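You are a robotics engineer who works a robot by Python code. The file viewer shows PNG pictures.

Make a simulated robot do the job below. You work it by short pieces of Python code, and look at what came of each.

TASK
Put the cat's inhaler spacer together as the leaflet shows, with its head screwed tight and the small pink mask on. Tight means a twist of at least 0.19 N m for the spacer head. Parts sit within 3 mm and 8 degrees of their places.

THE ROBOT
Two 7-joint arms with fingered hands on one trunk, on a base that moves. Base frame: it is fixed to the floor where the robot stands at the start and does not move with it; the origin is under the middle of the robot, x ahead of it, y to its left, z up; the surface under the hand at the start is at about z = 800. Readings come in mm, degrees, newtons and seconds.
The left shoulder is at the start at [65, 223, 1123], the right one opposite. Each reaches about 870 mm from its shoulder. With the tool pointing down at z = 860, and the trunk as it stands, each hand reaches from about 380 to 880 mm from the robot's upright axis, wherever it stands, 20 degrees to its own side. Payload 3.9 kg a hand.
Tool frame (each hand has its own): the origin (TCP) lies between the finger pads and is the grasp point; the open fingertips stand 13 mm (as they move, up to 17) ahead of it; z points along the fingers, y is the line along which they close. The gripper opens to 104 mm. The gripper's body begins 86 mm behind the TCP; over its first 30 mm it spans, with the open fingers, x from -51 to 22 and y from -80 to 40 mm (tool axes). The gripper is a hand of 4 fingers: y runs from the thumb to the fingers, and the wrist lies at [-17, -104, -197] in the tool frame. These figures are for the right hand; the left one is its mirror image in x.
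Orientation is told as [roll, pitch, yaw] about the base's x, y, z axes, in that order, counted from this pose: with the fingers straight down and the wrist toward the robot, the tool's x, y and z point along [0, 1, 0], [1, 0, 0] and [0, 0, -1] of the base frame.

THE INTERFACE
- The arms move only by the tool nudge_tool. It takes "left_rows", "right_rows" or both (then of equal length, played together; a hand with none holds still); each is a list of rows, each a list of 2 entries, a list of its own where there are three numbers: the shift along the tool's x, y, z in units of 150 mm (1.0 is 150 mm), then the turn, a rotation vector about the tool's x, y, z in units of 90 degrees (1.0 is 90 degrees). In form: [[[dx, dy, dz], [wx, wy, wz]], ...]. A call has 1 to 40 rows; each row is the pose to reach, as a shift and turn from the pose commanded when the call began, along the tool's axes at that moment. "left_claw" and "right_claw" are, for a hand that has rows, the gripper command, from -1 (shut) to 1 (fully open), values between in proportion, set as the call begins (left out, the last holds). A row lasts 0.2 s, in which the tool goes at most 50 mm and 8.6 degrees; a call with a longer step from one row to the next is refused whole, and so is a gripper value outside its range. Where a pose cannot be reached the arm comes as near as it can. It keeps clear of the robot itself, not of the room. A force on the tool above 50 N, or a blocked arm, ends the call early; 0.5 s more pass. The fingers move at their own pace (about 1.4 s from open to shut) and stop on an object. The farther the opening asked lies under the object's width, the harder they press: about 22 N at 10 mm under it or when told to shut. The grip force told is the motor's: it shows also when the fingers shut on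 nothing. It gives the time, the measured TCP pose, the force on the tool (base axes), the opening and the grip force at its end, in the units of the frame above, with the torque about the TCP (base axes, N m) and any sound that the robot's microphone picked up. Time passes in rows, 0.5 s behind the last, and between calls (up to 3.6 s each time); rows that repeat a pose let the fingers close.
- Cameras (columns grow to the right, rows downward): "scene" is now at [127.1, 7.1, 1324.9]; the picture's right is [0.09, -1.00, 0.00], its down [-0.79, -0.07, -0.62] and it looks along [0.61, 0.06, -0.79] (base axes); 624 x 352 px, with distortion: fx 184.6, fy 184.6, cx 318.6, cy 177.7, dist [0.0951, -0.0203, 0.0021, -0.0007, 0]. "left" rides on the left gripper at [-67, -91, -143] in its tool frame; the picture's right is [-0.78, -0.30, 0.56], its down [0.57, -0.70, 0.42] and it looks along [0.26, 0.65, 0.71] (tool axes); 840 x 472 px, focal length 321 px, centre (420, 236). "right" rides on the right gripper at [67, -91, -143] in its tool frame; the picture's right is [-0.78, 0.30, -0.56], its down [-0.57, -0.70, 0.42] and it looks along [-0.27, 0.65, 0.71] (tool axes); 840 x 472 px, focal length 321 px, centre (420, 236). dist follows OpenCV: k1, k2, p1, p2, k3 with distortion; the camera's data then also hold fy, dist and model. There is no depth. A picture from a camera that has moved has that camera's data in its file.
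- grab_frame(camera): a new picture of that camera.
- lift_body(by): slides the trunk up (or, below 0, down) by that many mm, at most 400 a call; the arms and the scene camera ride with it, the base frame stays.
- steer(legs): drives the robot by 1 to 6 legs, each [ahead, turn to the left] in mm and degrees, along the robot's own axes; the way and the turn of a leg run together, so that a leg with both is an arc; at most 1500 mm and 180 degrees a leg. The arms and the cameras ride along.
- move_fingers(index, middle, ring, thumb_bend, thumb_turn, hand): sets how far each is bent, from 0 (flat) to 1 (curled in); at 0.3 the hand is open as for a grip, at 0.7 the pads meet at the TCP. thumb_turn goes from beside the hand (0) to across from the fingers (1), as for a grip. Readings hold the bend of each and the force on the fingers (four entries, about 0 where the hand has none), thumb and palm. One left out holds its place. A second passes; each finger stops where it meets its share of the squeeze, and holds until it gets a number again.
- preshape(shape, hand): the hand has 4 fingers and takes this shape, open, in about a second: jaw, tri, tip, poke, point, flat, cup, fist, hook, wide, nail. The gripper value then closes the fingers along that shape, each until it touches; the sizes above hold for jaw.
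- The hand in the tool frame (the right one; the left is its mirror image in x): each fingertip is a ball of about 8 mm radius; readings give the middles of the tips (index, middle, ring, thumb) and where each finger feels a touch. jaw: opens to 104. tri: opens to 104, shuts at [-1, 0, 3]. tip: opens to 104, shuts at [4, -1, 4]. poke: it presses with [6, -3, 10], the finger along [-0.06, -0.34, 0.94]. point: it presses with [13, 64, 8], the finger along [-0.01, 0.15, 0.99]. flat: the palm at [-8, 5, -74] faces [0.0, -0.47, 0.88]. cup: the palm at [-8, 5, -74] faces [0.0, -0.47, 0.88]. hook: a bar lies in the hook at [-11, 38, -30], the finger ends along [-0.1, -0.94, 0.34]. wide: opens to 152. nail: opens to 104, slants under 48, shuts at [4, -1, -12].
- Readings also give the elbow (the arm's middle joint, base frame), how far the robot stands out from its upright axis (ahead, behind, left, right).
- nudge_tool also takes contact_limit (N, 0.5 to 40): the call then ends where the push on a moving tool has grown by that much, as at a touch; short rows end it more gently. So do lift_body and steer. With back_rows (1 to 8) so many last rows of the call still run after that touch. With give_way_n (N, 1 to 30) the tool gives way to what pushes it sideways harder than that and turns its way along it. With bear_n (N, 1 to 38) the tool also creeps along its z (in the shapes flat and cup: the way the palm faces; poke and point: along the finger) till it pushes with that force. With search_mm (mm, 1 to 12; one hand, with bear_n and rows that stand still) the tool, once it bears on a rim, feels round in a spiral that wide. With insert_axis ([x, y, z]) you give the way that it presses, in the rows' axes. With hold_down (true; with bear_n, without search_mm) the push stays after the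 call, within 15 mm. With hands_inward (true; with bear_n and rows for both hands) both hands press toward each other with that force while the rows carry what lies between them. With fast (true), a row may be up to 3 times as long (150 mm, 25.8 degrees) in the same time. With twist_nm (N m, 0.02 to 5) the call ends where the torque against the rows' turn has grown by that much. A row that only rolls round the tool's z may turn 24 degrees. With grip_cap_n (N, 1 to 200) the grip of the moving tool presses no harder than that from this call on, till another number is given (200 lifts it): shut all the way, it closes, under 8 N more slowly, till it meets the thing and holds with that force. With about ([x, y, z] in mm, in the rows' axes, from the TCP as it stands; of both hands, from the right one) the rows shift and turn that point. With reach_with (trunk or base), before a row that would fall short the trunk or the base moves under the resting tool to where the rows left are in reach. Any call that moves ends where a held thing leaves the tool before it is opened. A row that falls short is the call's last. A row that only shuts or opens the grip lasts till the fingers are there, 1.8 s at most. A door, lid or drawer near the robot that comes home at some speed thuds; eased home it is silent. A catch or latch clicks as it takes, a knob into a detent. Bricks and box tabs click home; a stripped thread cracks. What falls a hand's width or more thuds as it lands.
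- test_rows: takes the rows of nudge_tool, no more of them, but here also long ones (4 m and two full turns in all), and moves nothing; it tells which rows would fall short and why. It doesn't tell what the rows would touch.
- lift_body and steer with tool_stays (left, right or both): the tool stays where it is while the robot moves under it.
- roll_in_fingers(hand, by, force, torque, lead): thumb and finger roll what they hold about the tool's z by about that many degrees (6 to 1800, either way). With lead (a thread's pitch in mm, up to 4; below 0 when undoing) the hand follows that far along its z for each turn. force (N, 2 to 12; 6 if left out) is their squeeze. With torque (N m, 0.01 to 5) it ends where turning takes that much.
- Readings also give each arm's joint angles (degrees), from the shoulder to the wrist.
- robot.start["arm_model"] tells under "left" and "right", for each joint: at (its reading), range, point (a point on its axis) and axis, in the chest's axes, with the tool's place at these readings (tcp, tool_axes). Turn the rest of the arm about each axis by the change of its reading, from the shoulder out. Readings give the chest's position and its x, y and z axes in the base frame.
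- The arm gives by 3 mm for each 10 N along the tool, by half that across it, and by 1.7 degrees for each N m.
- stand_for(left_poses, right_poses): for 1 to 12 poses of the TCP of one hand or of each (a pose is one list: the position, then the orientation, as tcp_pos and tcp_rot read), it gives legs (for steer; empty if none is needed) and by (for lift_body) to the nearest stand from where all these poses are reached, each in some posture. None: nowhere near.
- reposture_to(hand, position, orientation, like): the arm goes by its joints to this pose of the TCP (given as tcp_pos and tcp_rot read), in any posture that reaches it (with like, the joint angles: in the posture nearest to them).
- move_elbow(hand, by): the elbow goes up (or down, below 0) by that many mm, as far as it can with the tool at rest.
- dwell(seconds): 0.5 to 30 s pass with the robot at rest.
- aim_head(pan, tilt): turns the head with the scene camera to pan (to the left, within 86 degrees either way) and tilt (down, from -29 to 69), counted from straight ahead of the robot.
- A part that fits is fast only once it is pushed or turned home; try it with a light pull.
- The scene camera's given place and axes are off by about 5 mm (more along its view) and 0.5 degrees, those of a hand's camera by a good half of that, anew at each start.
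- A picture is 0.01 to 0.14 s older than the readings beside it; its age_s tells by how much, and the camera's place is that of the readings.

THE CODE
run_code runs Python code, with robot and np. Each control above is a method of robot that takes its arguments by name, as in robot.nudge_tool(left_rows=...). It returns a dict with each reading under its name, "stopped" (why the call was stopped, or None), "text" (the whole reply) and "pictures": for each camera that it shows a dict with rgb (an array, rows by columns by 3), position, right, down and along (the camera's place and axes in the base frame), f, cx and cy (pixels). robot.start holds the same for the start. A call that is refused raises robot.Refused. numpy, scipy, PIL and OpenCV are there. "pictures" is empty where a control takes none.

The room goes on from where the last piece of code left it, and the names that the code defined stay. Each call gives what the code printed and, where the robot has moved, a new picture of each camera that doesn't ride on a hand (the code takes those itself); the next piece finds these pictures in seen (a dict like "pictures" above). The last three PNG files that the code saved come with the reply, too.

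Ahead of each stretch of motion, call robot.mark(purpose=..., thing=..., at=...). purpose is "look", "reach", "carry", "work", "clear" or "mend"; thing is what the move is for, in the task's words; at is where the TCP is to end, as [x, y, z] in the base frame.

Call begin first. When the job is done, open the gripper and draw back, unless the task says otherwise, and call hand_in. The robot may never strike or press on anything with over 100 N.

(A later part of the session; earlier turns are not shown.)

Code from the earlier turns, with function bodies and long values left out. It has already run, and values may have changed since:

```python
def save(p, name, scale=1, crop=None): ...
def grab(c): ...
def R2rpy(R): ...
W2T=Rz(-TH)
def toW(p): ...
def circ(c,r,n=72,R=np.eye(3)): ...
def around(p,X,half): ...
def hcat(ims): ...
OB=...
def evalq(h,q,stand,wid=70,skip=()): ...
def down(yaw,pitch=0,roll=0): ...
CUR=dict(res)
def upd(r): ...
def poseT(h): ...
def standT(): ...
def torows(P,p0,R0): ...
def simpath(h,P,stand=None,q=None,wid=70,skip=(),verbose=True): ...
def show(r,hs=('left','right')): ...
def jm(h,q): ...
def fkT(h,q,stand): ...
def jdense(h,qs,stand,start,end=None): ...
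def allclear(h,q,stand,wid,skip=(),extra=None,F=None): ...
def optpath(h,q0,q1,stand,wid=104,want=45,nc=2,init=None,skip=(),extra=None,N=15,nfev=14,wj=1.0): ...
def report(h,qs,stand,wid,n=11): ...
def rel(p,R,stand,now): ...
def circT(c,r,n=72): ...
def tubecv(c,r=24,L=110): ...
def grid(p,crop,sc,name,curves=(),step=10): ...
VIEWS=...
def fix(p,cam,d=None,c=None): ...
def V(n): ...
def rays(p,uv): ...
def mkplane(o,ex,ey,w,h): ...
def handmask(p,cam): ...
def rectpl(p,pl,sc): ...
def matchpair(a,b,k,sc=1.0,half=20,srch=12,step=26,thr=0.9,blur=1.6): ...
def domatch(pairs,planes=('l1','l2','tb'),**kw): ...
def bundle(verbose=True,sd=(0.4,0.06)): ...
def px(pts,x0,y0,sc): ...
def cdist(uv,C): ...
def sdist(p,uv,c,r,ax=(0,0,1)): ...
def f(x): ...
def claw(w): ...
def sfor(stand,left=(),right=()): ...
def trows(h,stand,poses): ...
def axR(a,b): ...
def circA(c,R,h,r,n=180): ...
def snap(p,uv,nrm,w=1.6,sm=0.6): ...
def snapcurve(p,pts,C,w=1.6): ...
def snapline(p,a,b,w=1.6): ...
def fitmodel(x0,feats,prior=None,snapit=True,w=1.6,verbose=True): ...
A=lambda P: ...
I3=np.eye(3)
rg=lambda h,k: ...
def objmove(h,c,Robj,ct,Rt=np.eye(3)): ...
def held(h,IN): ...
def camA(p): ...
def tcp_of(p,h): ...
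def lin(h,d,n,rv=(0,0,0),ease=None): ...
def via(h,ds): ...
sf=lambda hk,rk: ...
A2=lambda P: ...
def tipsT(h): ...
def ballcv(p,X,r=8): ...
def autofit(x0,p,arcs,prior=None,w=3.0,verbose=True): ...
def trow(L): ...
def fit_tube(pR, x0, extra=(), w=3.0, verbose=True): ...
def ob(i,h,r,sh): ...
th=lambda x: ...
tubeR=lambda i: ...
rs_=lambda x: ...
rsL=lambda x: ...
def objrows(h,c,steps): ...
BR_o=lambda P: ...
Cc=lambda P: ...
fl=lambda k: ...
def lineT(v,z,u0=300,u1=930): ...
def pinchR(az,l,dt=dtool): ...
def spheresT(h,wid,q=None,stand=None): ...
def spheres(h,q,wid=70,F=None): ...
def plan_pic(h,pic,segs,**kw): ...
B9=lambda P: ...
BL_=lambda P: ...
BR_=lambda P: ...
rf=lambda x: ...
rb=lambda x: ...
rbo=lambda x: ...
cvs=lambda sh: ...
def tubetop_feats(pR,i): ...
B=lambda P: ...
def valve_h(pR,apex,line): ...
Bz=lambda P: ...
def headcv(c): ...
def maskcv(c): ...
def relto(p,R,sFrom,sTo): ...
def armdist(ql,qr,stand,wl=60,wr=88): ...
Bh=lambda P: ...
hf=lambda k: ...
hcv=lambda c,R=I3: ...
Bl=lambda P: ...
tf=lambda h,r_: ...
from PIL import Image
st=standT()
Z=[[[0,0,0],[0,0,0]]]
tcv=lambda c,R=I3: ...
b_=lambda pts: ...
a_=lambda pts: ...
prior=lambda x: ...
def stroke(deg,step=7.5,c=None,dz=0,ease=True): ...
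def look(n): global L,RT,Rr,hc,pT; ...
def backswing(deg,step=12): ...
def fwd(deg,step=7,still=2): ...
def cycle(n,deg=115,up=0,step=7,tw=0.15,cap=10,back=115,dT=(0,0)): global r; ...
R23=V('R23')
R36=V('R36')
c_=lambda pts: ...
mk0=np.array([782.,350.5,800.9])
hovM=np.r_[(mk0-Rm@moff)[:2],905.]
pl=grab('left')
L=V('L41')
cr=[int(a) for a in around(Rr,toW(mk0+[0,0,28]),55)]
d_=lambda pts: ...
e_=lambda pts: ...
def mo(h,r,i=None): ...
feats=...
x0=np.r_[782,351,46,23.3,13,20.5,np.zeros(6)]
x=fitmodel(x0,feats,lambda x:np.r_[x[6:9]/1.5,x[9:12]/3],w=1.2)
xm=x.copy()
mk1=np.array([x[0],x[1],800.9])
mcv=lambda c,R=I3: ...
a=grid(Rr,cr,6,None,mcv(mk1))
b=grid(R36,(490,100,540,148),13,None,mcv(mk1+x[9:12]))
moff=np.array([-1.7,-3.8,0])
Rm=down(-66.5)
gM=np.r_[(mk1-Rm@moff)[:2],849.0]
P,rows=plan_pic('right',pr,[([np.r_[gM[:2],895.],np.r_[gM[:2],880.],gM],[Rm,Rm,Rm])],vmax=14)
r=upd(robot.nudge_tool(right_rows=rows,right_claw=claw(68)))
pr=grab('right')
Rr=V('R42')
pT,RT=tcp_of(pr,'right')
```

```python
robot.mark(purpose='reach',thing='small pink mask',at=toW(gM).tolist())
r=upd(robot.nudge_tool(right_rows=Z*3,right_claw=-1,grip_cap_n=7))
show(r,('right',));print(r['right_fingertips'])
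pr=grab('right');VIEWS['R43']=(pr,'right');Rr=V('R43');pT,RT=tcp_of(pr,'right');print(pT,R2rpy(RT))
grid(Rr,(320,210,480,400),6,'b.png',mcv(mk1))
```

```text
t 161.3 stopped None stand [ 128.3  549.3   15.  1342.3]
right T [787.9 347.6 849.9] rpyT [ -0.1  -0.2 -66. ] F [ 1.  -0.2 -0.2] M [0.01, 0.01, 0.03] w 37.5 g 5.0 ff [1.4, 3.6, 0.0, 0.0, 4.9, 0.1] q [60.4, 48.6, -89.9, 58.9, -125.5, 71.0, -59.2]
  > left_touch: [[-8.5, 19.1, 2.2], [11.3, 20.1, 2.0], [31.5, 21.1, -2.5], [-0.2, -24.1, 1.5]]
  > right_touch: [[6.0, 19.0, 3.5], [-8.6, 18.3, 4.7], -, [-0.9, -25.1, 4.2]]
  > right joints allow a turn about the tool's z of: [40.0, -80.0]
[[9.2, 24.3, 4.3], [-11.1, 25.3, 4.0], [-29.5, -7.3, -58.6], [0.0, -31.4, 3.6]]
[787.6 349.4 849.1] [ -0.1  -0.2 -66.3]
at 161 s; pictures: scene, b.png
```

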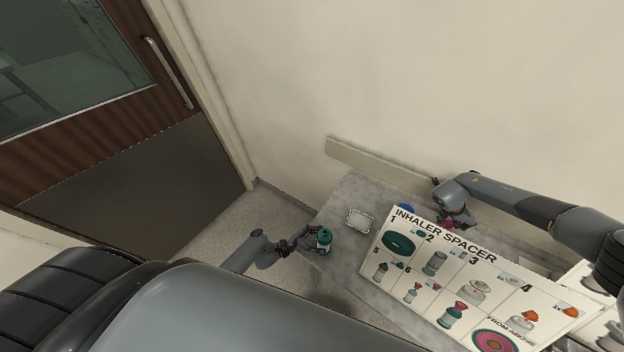

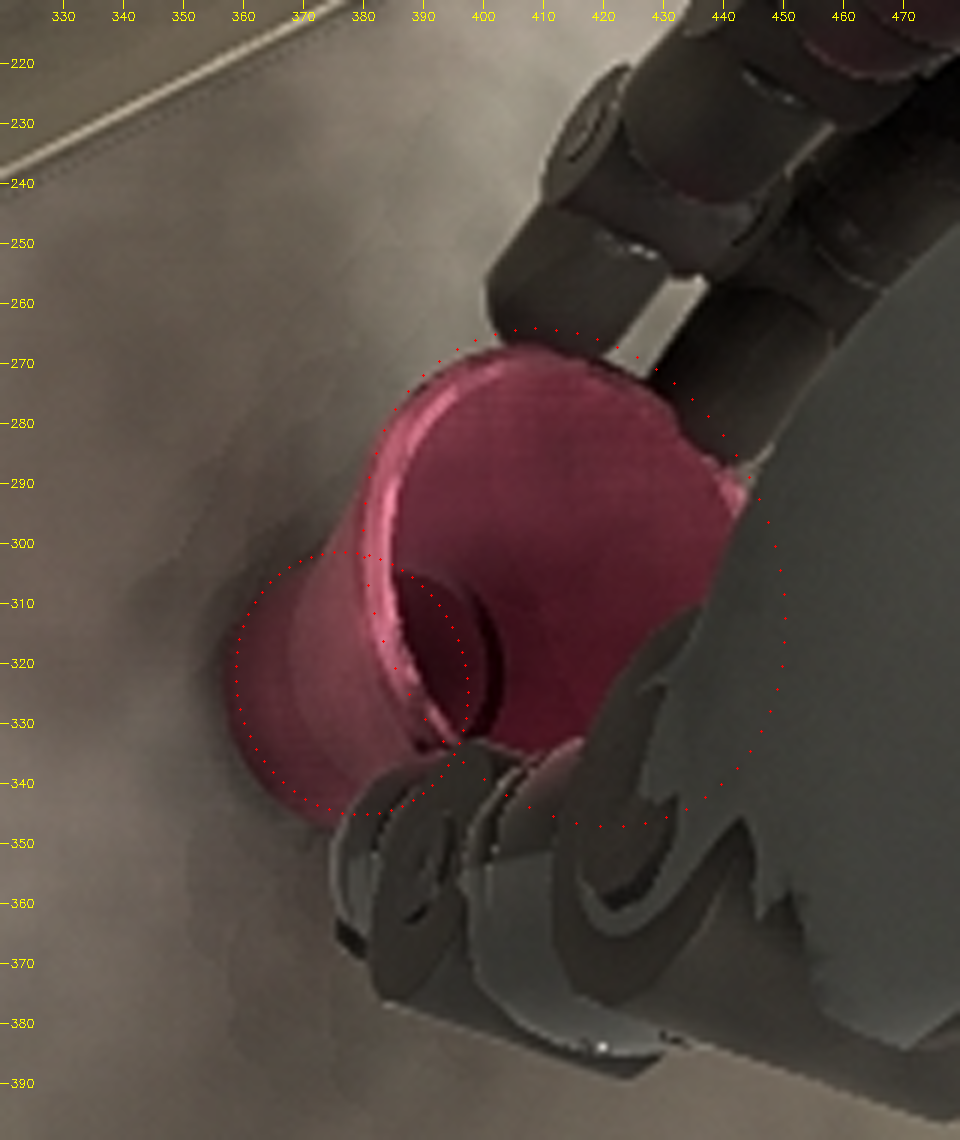

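```python
p0,R0=tcp_of(pr,'right');Rg=down(-50)
moff=np.array([-2.3,-3.6,48.2])
spg=np.array([447.8,712.6,957.5])
hov=spg+[0,0,14]-Rg@moff;print(hov)
zt=1150
segs=[([p0+[0,0,200],np.array([780,360,zt]),np.array([715,520,zt])],[R0,down(-62),down(-50)]),
      ([np.array([650,680,zt]),np.array([hov[0]+10,hov[1],zt-10]),hov+[0,0,60],hov],[down(-42),Rg,Rg,Rg])]
P,rows=plan_pic('right',pr,segs,vmax=42,wmax=7.5)
P=[(p0+[0,0,2],R0)]+P;rows=torows(P,p0,R0)
Q=simpath('right',P,wid=45,verbose=1,skip=('tube',))
print([round(armdist(np.array(CUR['left_joint angles']),q,st,48,45)) for q in Q[-6:]])
mb=np.array([p+R@moff for p,R in P]);print('mask bottom clear',{k:round(float((f(mb[3:])-15).min())) for k,f in OB.items()})
print(robot.test_rows(right_rows=rows)['text'])
```

```text
[ 451.9  711.3 1019.7]
0 [788. 349. 851.] [  60   49  -90   59 -125   71  -59]  [('rail', 25), ('wall', 34)]
1 [788. 349. 869.] [  62   51  -90   63 -125   73  -59]  [('rail', 25), ('wall', 34)]
2 [787. 350. 909.] [  65   56  -89   70 -123   76  -59]  [('rail', 25), ('wall', 34)]
3 [787. 351. 949.] [  68   61  -89   75 -122   80  -60]  [('rail', 29), ('wall', 36)]
4 [785. 354. 989.] [  71   64  -88   80 -120   83  -61]  [('wall', 38), ('rail', 39)]
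5 [ 782.  360. 1028.] [  74   67  -87   84 -119   87  -63]  [('wall', 43), ('rail', 68)]
6 [ 777.  371. 1066.] [  78   70  -85   88 -117   90  -64]  [('wall', 51), ('rail', 103)]
7 [ 769.  390. 1101.] [  81   71  -84   91 -116   93  -66]  [('wall', 62), ('rail', 138)]
8 [ 757.  418. 1126.] [  84   70  -83   94 -114   97  -66]  [('wall', 72), ('leaf1', 148)]
9 [ 743.  452. 1142.] [  86   67  -82   96 -114   99  -65]  [('wall', 85), ('leaf1', 141)]
10 [ 728.  488. 1148.] [  87   63  -81   97 -113  101  -63]  [('wall', 99), ('leaf1', 130)]
11 [ 713.  525. 1150.] [  88   58  -81   97 -113  103  -62]  [('wall', 113), ('leaf1', 118)]
12 [ 694.  561. 1150.] [  89   53  -80   96 -112  105  -59]  [('leaf1', 106), ('wall', 131)]
13 [ 670.  592. 1149.] [  90   48  -80   96 -111  107  -55]  [('leaf1', 100), ('wall', 155)]
14 [ 642.  621. 1146.] [  91   42  -79   96 -110  109  -51]  [('leaf1', 91), ('wall', 183)]
15 [ 610.  645. 1143.] [  91   37  -79   96 -109  112  -46]  [('leaf1', 84), ('wall', 214)]
16 [ 577.  666. 1137.] [  94   32  -82   96 -105  111  -39]  [('leaf1', 90), ('self', 212)]
17 [ 542.  683. 1128.] [  96   27  -84   96 -102  111  -33]  [('leaf1', 103), ('self', 183)]
18 [ 507.  697. 1114.] [ 97  22 -85  95 -99 111 -27]  [('leaf1', 122), ('self', 156)]
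19 [ 476.  706. 1091.] [ 95  16 -86  94 -99 111 -21]  [('self', 132), ('leaf1', 140)]
20 [ 456.  711. 1057.] [  92   12  -88   92 -101  110  -17]  [('self', 118), ('leaf1', 144)]
21 [ 452.  711. 1032.] [  90   10  -91   91 -102  108  -17]  [('self', 115), ('leaf1', 139)]
22 [ 452.  711. 1020.] [  90    9  -92   90 -103  107  -16]  [('self', 115), ('leaf1', 135)]
[218, 185, 157, 146, 136, 125]
mask bottom clear {'leaf1': 62, 'leaf2': 228, 'wall': 72, 'rail': 51, 'table': 86, 'absorber': 294, 'tray': 179, 'blue': 97, 'tube': 15}
every row is in reach
right fingertips at the last pose, as now bent (base frame): [[659.0, 526.0, 1016.0], [641.0, 517.0, 1016.0], [611.0, 540.0, 1079.0], [629.0, 574.0, 1017.0]]
at 161 s; pictures: scene
```

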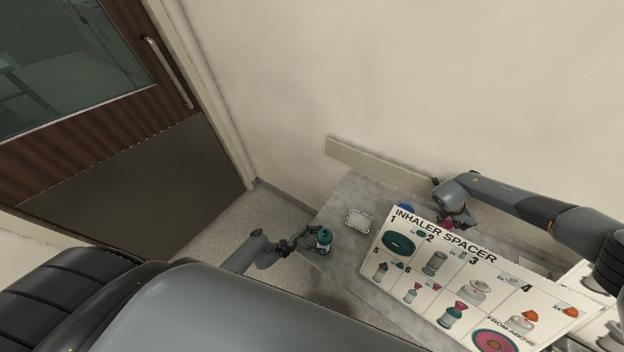

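```python
robot.mark(purpose='carry',thing='small pink mask',at=toW(hov).tolist())
r=upd(robot.nudge_tool(right_rows=rows,grip_cap_n=16))
show(r);print(r['right_fingertips'])
pl=grab('left');pr=grab('right')
VIEWS['L44']=(pl,'left');VIEWS['R44']=(pr,'right')
L=V('L44');Rr=V('R44');pT,RT=tcp_of(pr,'right');mc=pT+RT@moff;print(pT,R2rpy(RT),mc)
hb=np.array([447.8,712.6,906.3])
grid(L,(440,40,760,310),4,'a.png',mcv(mc)+hcv(hb))
grid(Rr,(290,250,460,400),7,'b.png',mcv(mc)+hcv(hb))
```

```text
t 166.8 stopped stopped in row 23 (right hand): the held thing left the tool; the commanded pose is now the measured one stand [ 128.1  549.5   15.  1342.6]
left T [450.2 710.5 866. ] rpyT [-89.9  -0.2  14.5] F [-0.9  0.6  0.4] M [0.0, -0.08, 0.03] w 34.6 g 22.1 ff [11.0, 6.9, 2.1, 0.1, 20.4, 0.0] q [-21.1, 19.6, -12.5, 87.6, 128.2, -53.0, -34.2]
right T [ 451.5  710.9 1018.1] rpyT [  0.    0.1 -49.9] F [ 0.2 -0.   0.4] M [0.0, 0.02, 0.03] w 13.4 g 14.6 ff [1.3, 1.2, 0.0, 0.0, 2.7, 0.0] q [100.3, 7.5, -100.3, 89.5, -92.2, 96.7, -15.1]
  > left_touch: [[-9.4, 20.4, 2.7], [11.2, 20.3, 2.1], [31.7, 21.3, -1.5], [0.6, -23.8, 1.6]]
  > right_touch: [[5.6, 2.2, 4.2], [-7.1, 1.5, 7.4], -, [0.8, 0.8, 0.8]]
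  > right joints allow a turn about the tool's z of: [210.0, -210.0]
  > stopped in row 23 (right hand): the held thing left the tool; the commanded pose is now the measured one
[[6.2, 8.3, 1.3], [-11.9, 7.0, 0.5], [-30.0, -5.6, -64.2], [1.5, -5.9, -0.7]]
[ 451.4  709.6 1018.7] [ -0.    0.1 -49.9] [447.3 710.9 970.5]
at 167 s; pictures: scene, a.png, b.png
```

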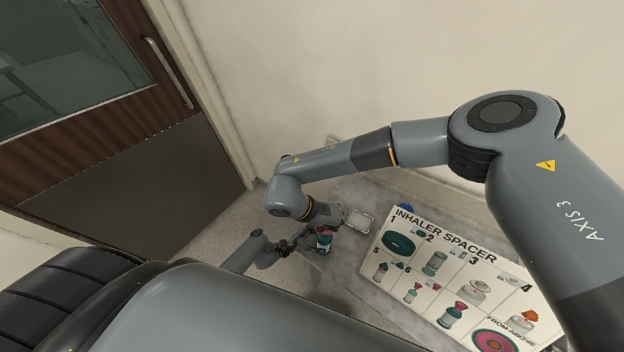

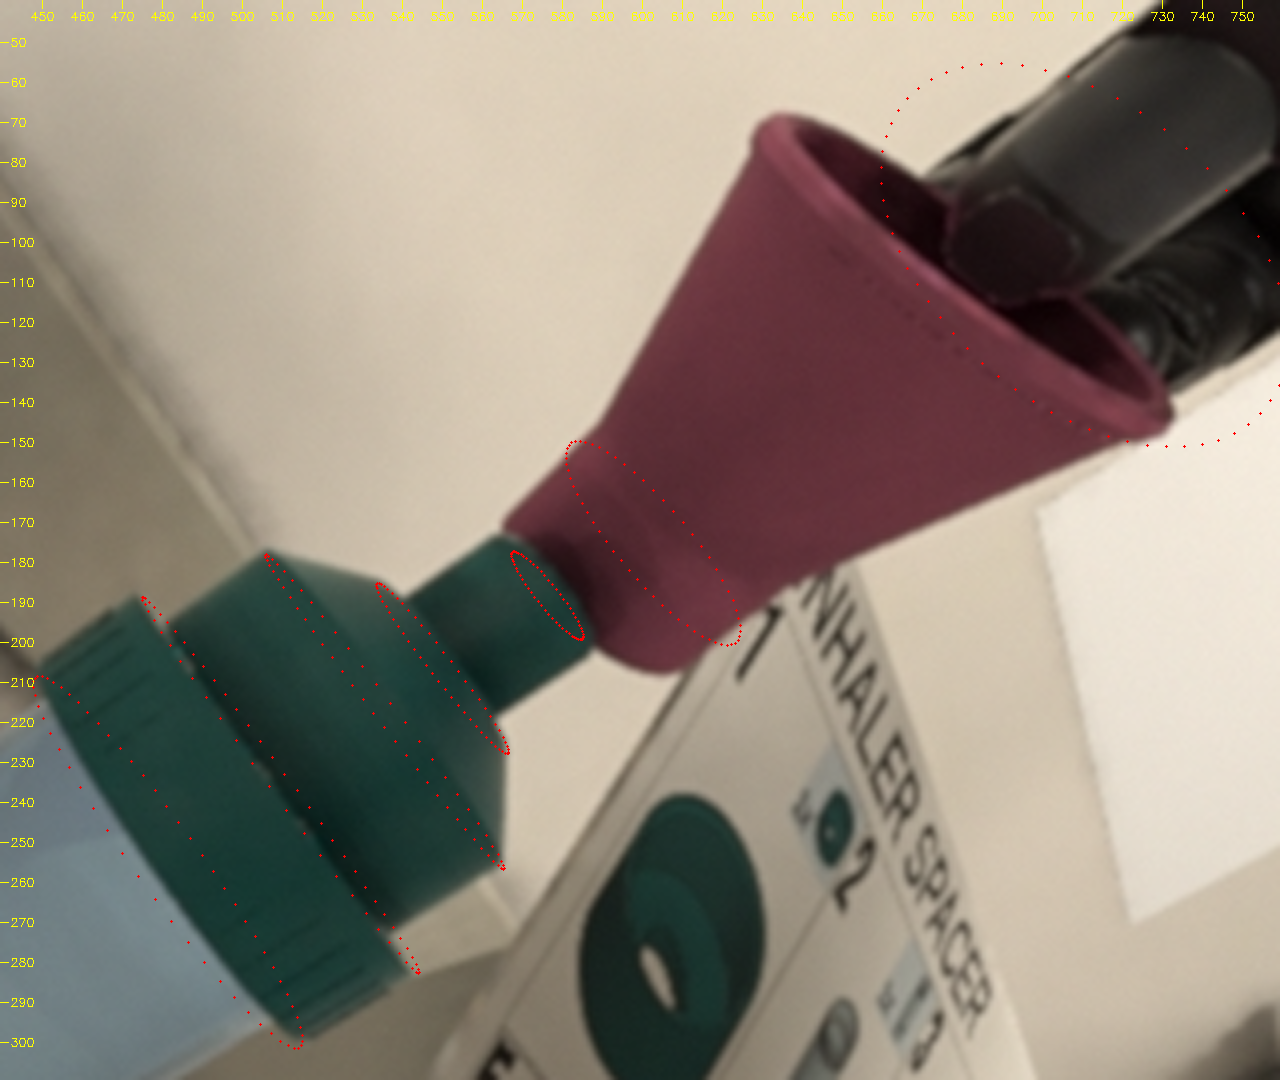

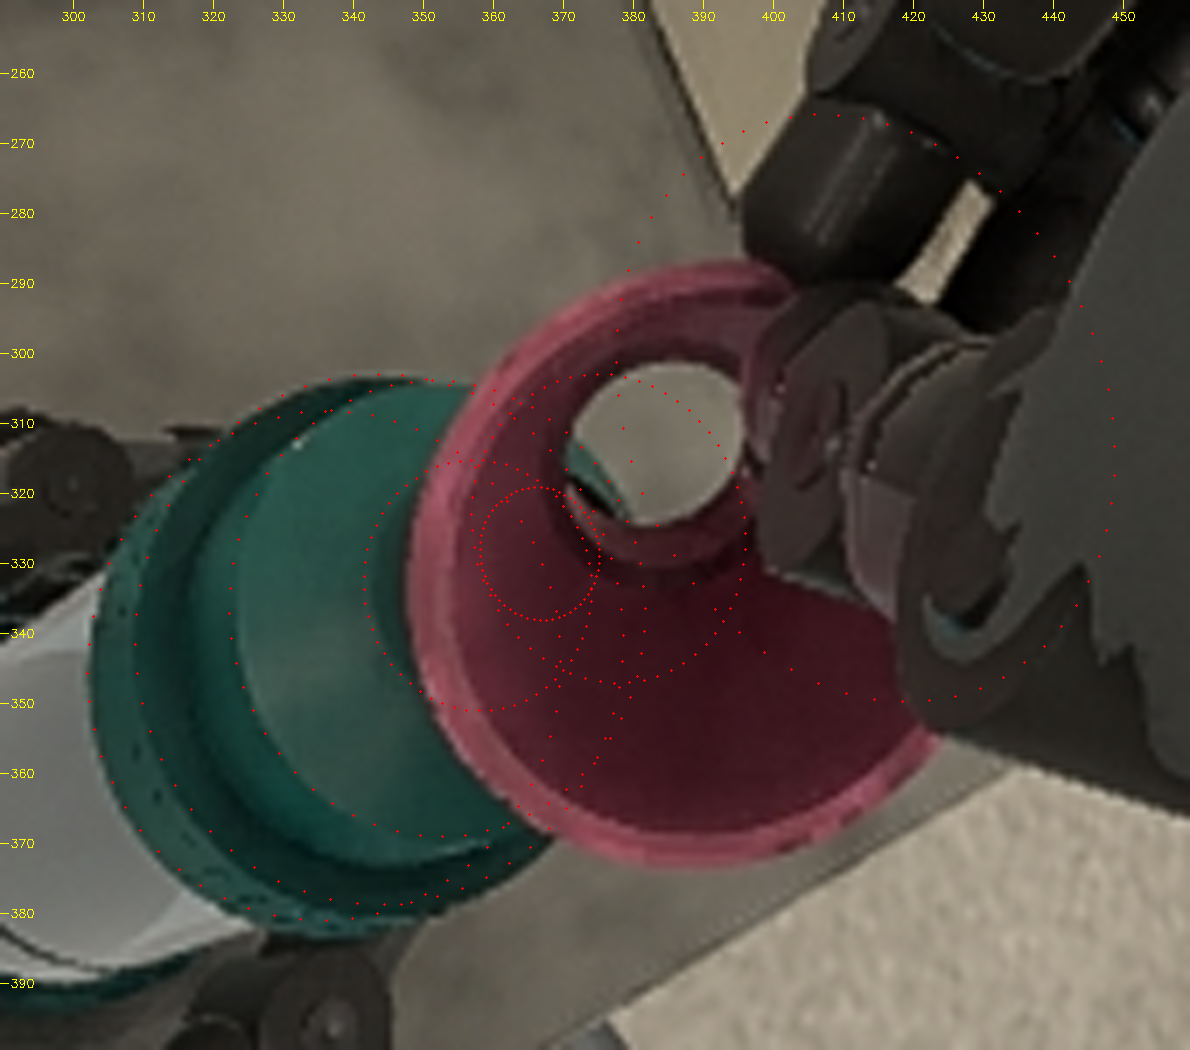

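```python
pl=grab('left');pr=grab('right');ps=grab('scene')
VIEWS['L45']=(pl,'left');VIEWS['R45']=(pr,'right')
L=V('L45');Rr=V('R45');pT,RT=tcp_of(pr,'right');print(pT,R2rpy(RT))
grid(L,(440,20,790,310),4,'a.png')
grid(Rr,(290,230,470,400),7,'b.png')
save(ps,'s.png',8,(280,190,370,270))
```

```text
[ 451.4  709.6 1018.7] [ -0.    0.1 -49.9]
at 167 s; pictures: a.png, b.png, s.png
```

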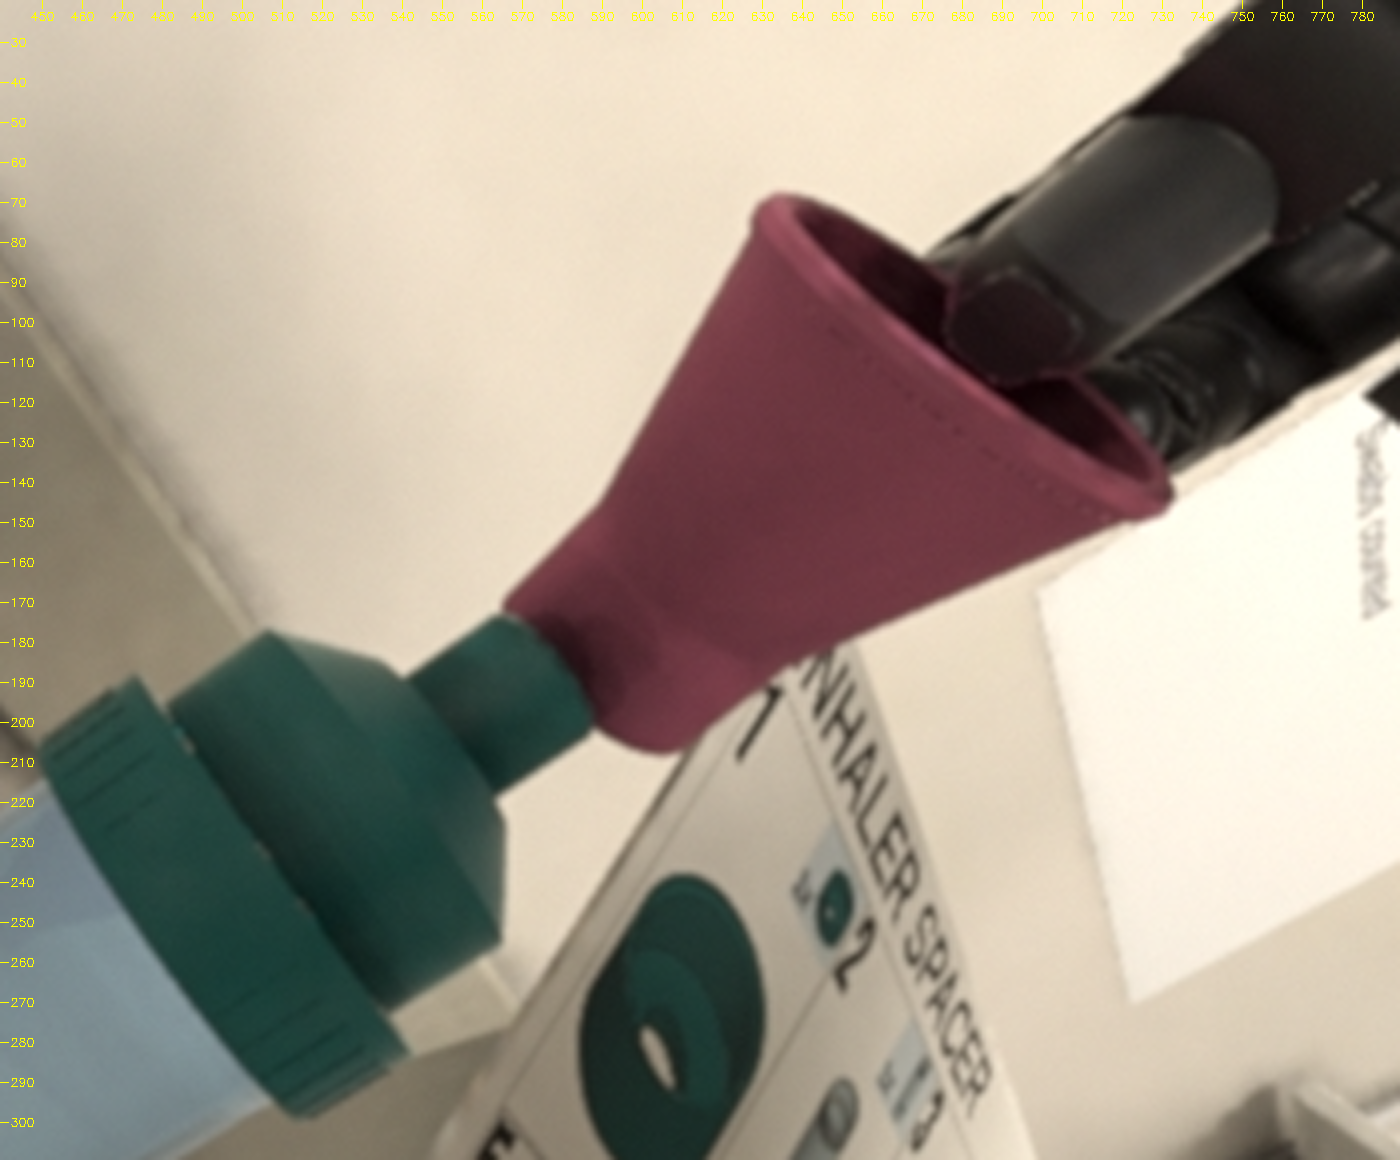

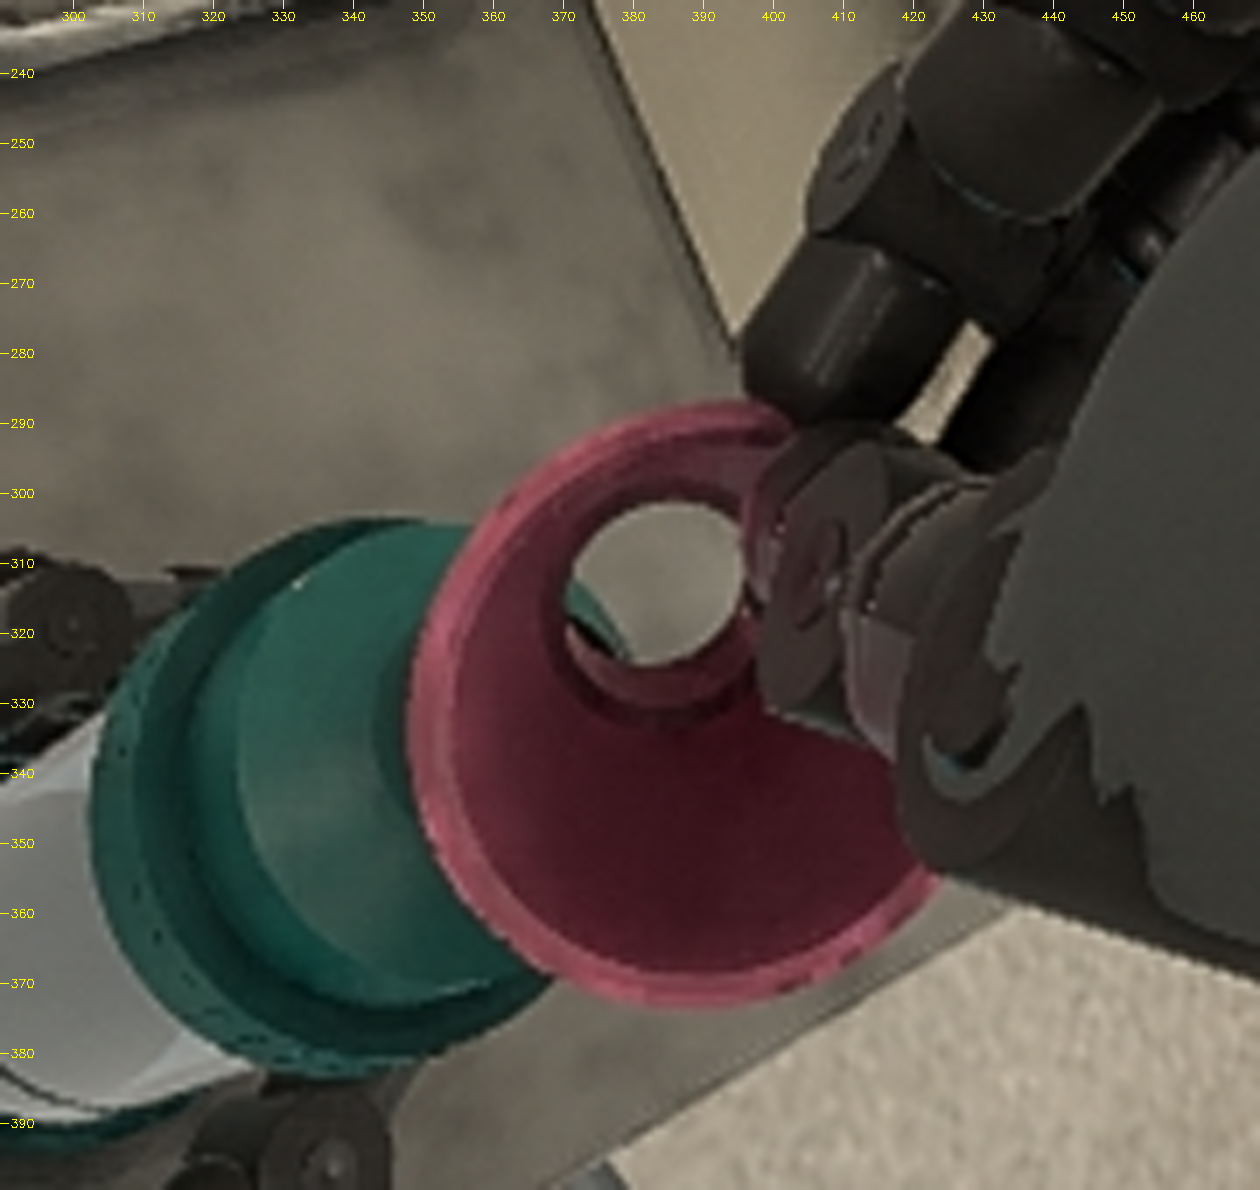

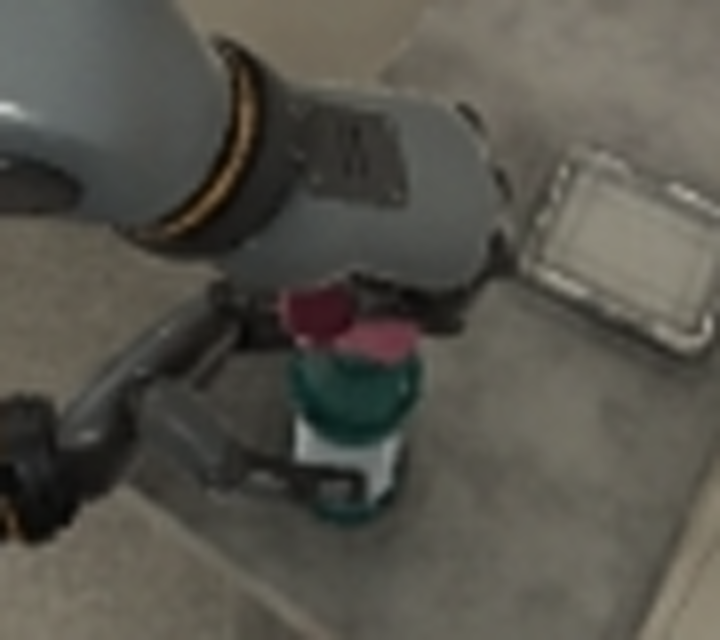

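```python
a_=lambda pts:px(pts,440,20,4);b_=lambda pts:px(pts,290,230,7)
hl=xm[2]
feats=[
# mask, left view: lip outline
(L,'c',a_([(752,220),(760,202),(785,193),(830,205),(880,230),(920,258)]),ob(0,hl,lambda x:x[13],1),1),
(L,'c',a_([(1090,380),(1130,420),(1160,465),(1173,495),(1165,513),(1140,521)]),ob(0,hl,lambda x:x[13],1),1),
(L,'c',a_([(600,733),(630,750),(665,754),(690,745)]),ob(0,0,lambda x:x[14],1),1),
(L,'s',a_([(510,598),(590,517)]),ob(0,7,lambda x:x[14],1),1),
(L,'s',a_([(700,735),(770,675)]),ob(0,7,lambda x:x[14],1),1),
(Rr,'c',b_([(775,408),(730,401),(650,408),(570,445),(490,520),(430,620),(408,720),(418,820),(470,915),(560,980),(680,1012),(790,995),(880,945),(935,885)]),ob(0,hl,lambda x:x[13],0),1),
(Rr,'c',b_([(570,590),(595,540),(640,508),(690,502),(735,520)]),ob(0,lambda x:x[15],lambda x:x[16],0),0.5),
(Rr,'c',b_([(590,648),(640,667),(690,655),(730,620)]),ob(0,0,lambda x:x[17],0),0.5),
# head
(L,'s',a_([(412,675),(495,618)]),ob(5,45,8.7,1),1),
(L,'s',a_([(502,790),(585,738)]),ob(5,45,8.7,1),1),
(L,'s',a_([(178,700),(262,636)]),ob(5,22,23.1,1),1),
(L,'s',a_([(400,1005),(495,948)]),ob(5,22,23.1,1),1),
(L,'c',a_([(45,765),(80,840),(130,920),(190,1000),(250,1075),(290,1113)]),ob(5,0,28.05,1),1),
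(Rr,'c',b_([(170,625),(115,690),(92,780),(97,880),(135,975),(200,1040),(290,1078),(370,1078)]),ob(5,0,28.05,0),1),
(Rr,'c',b_([(410,520),(340,521),(260,550),(190,610),(145,700),(135,790),(155,900),(210,990),(300,1050),(400,1062),(480,1040)]),ob(5,15.3,28.05,0),1),
(Rr,'c',b_([(460,527),(390,528),(320,565),(262,640),(238,740),(250,840),(300,930),(380,990),(450,1000)]),ob(5,30.6,23.1,0),0.6),
]
x0=np.r_[455,703,965,-22,-18,hb,0,0,2,0,0,23.3,14,14,10,10]
prior=lambda x:np.r_[(x[7]-906.3)/1.0,x[8:10]/1.0,x[10:13]/2.5,(x[13]-23.3)/0.3,(x[14]-14)/0.5,(x[15]-13)/3,(x[16]-10)/1.5,(x[17]-10)/1.5]
x=fitmodel(x0,feats,prior);x45=x.copy();sh=x[10:13]
Rk=axR(x[3],x[4]);ck=x[:3];Rh_=axR(x[8],x[9]);sp=x[5:8]+Rh_[:,2]*51
print('mask bottom',ck,'axis',np.round(Rk[:,2],3),'tilt',np.degrees(np.arccos(Rk[2,2])),'lip centre',ck+Rk[:,2]*hl,'spigot top',sp)
print('in tool: bottom',RT.T@(ck-pT),'lip',RT.T@(ck+Rk[:,2]*hl-pT),'axis',np.round(RT.T@Rk[:,2],3),'spigot',RT.T@(sp-pT))
tips=np.array(CUR['right_fingertips']);tipsT=pT+tips@RT.T
for n,t in zip(('index','middle','ring','thumb'),tipsT):
    l=Rk.T@(t-ck);print(n,t,'mask frame r,h',np.hypot(*l[:2]).round(1),l[2].round(1),'dist to lip',np.hypot(np.hypot(*l[:2])-21.9,l[2]-hl).round(1))
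l=Rk.T@(sp-ck);print('spigot top centre in mask frame',l)
sph=lambda c,p:circ(toW(c),8,40,np.stack([p['right'],p['down'],p['along']],1))
grid(L,(440,20,790,310),4,'a.png',mcv(ck-sh,Rk)+hcv(x[5:8]-sh,Rh_)+[sph(t-sh,L) for t in tipsT])
grid(Rr,(290,230,470,400),7,'b.png',mcv(ck,Rk)+hcv(x[5:8],Rh_)+[sph(t,Rr) for t in tipsT])
```

```text
x [455.93, 700.8, 969.03, -31.21, -21.45, 446.75, 713.43, 908.61, 1.0, 0.81, -1.68, 0.59, 1.41, 23.6, 14.08, 17.29, 9.29, 11.16] +- [0.14, 0.26, 0.51, 0.2, 0.21, 0.1, 0.19, 0.59, 0.21, 0.24, 0.25, 0.24, 0.55, 0.07, 0.06, 2.66, 0.64, 0.25]
  res [(24, 0.08, 0.56), (18, 0.29, 0.5), (15, 0.67, 0.37), (12, -0.02, 0.03), (10, -0.32, 0.28), (56, 0.02, 0.47), (31, -0.02, 0.63), (19, -0.02, 0.67), (11, 0.09, 0.04), (10, 0.12, 0.01), (11, -0.43, 0.06), (12, -0.59, 0.05), (32, -0.01, 0.07), (36, 0.09, 0.34), (54, -0.01, 0.22), (44, 0.24, 0.49)]
mask bottom [455.9 700.8 969. ] axis [-0.3  0.5  0.8] tilt 37.86822140562976 lip centre [ 440.   724.  1005.2] spigot top [447.5 712.5 959.6]
in tool: bottom [-2.2  9.7 49.7] lip [  0.6 -18.4  13.5] axis [ 0.1 -0.6 -0.8] spigot [-1.1 -4.7 59.1]
index [ 461.5  707.2 1017.4] mask frame r,h 29.2 39.5 dist to lip 9.7
middle [ 446.8  696.5 1018.2] mask frame r,h 30.5 39.8 dist to lip 10.5
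ring [ 424.9  694.5 1082.9] mask frame r,h 66.8 97.5 dist to lip 68.5
thumb [ 448.8  715.  1019.4] mask frame r,h 18.6 49.5 dist to lip 4.9
spigot top centre in mask frame [-10.   14.    1.4]
at 167 s; pictures: a.png, b.png
```

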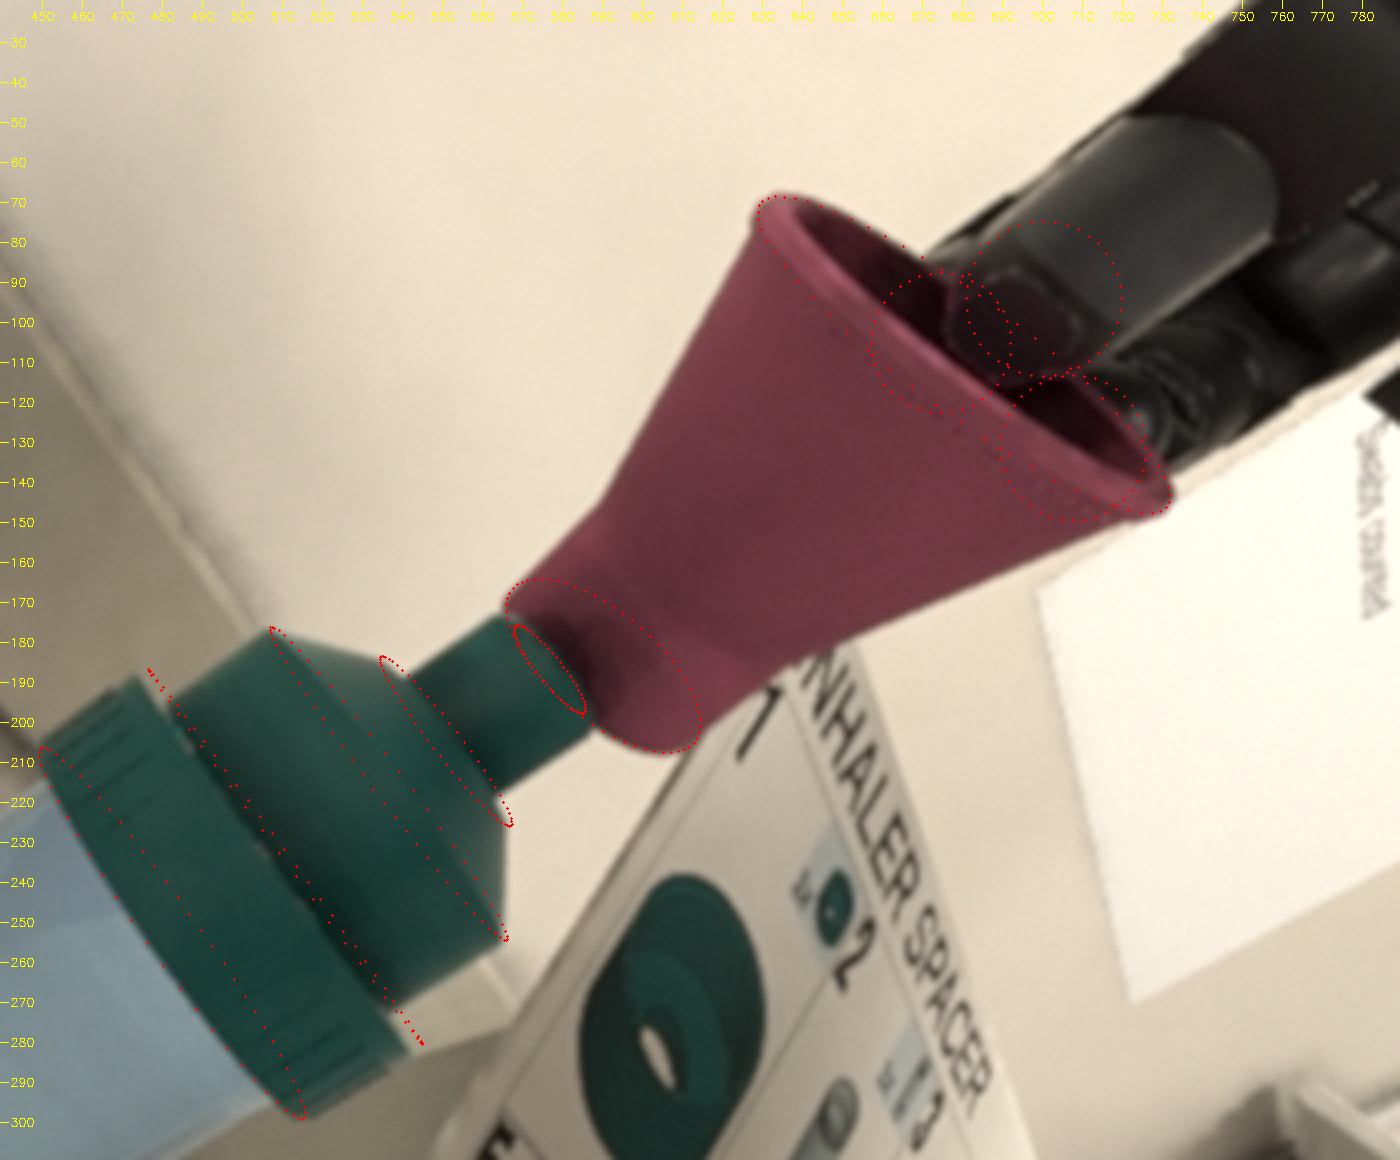

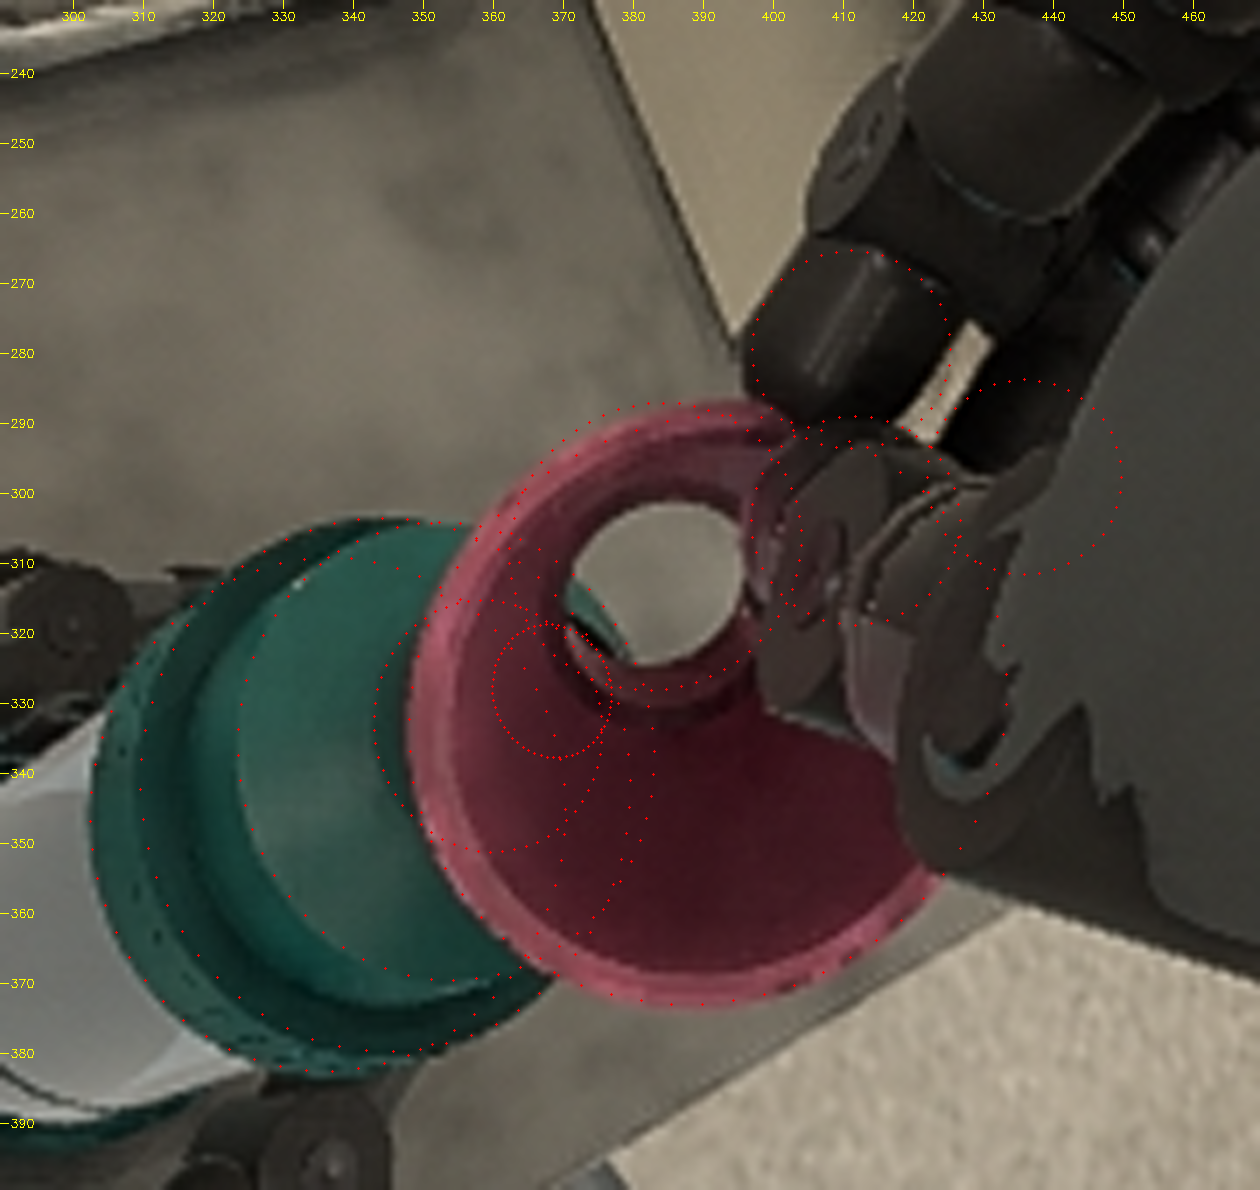

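```python
robot.mark(purpose='mend',thing='small pink mask',at=toW(poseT('right')[0]).tolist())
r=upd(robot.dwell(seconds=0.5))
show(r);print(r['right_fingertips'],r['right_bend'],'mean',np.round(W2T@np.array(r['right_mean force']),2),np.round(W2T@np.array(r['left_mean force']),2))
pl=grab('left');pr=grab('right')
VIEWS['L46']=(pl,'left');VIEWS['R46']=(pr,'right')
L=V('L46');Rr=V('R46')
grid(L,(530,40,760,240),6,'a.png',mcv(ck-sh,Rk))
grid(Rr,(330,260,460,390),8,'b.png',mcv(ck,Rk))
```

```text
t 167.3 stopped None stand [ 128.   549.5   15.  1342.6]
left T [450.5 710.3 865.7] rpyT [-89.9  -0.3  14.5] F [-0.6  1.6 -0.2] M [-0.04, -0.03, 0.0] w 34.6 g 22.2 ff [11.0, 6.7, 2.0, 0.0, 20.5, 0.0] q [-21.1, 19.6, -12.5, 87.5, 128.3, -53.2, -34.3]
right T [ 451.2  709.4 1020.1] rpyT [  0.    0.1 -49.9] F [ 0.1 -0.2  3.5] M [-0.02, 0.01, 0.05] w 7.9 g 16.0 ff [3.6, 4.1, 0.0, 0.0, 7.6, 0.0] q [100.3, 7.5, -100.2, 89.5, -92.2, 96.8, -15.1]
  > left_touch: [[-9.0, 20.5, 3.3], [10.6, 20.0, 2.1], [32.0, 21.6, -2.1], [-0.1, -23.6, 1.0]]
  > right_touch: [[6.5, 1.0, 3.7], [-7.3, 1.3, 9.5], -, [0.6, 0.1, 2.8]]
[[7.3, 6.1, 1.6], [-11.7, 4.6, 2.3], [-30.0, -5.6, -64.2], [1.1, -4.6, 0.3]] [0.71, 0.71, 1.0, 0.67, 1.0] mean [ 0.1 -0.2  1.7] [-0.4  1.6  0.5]
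at 167 s; pictures: scene, a.png, b.png
```

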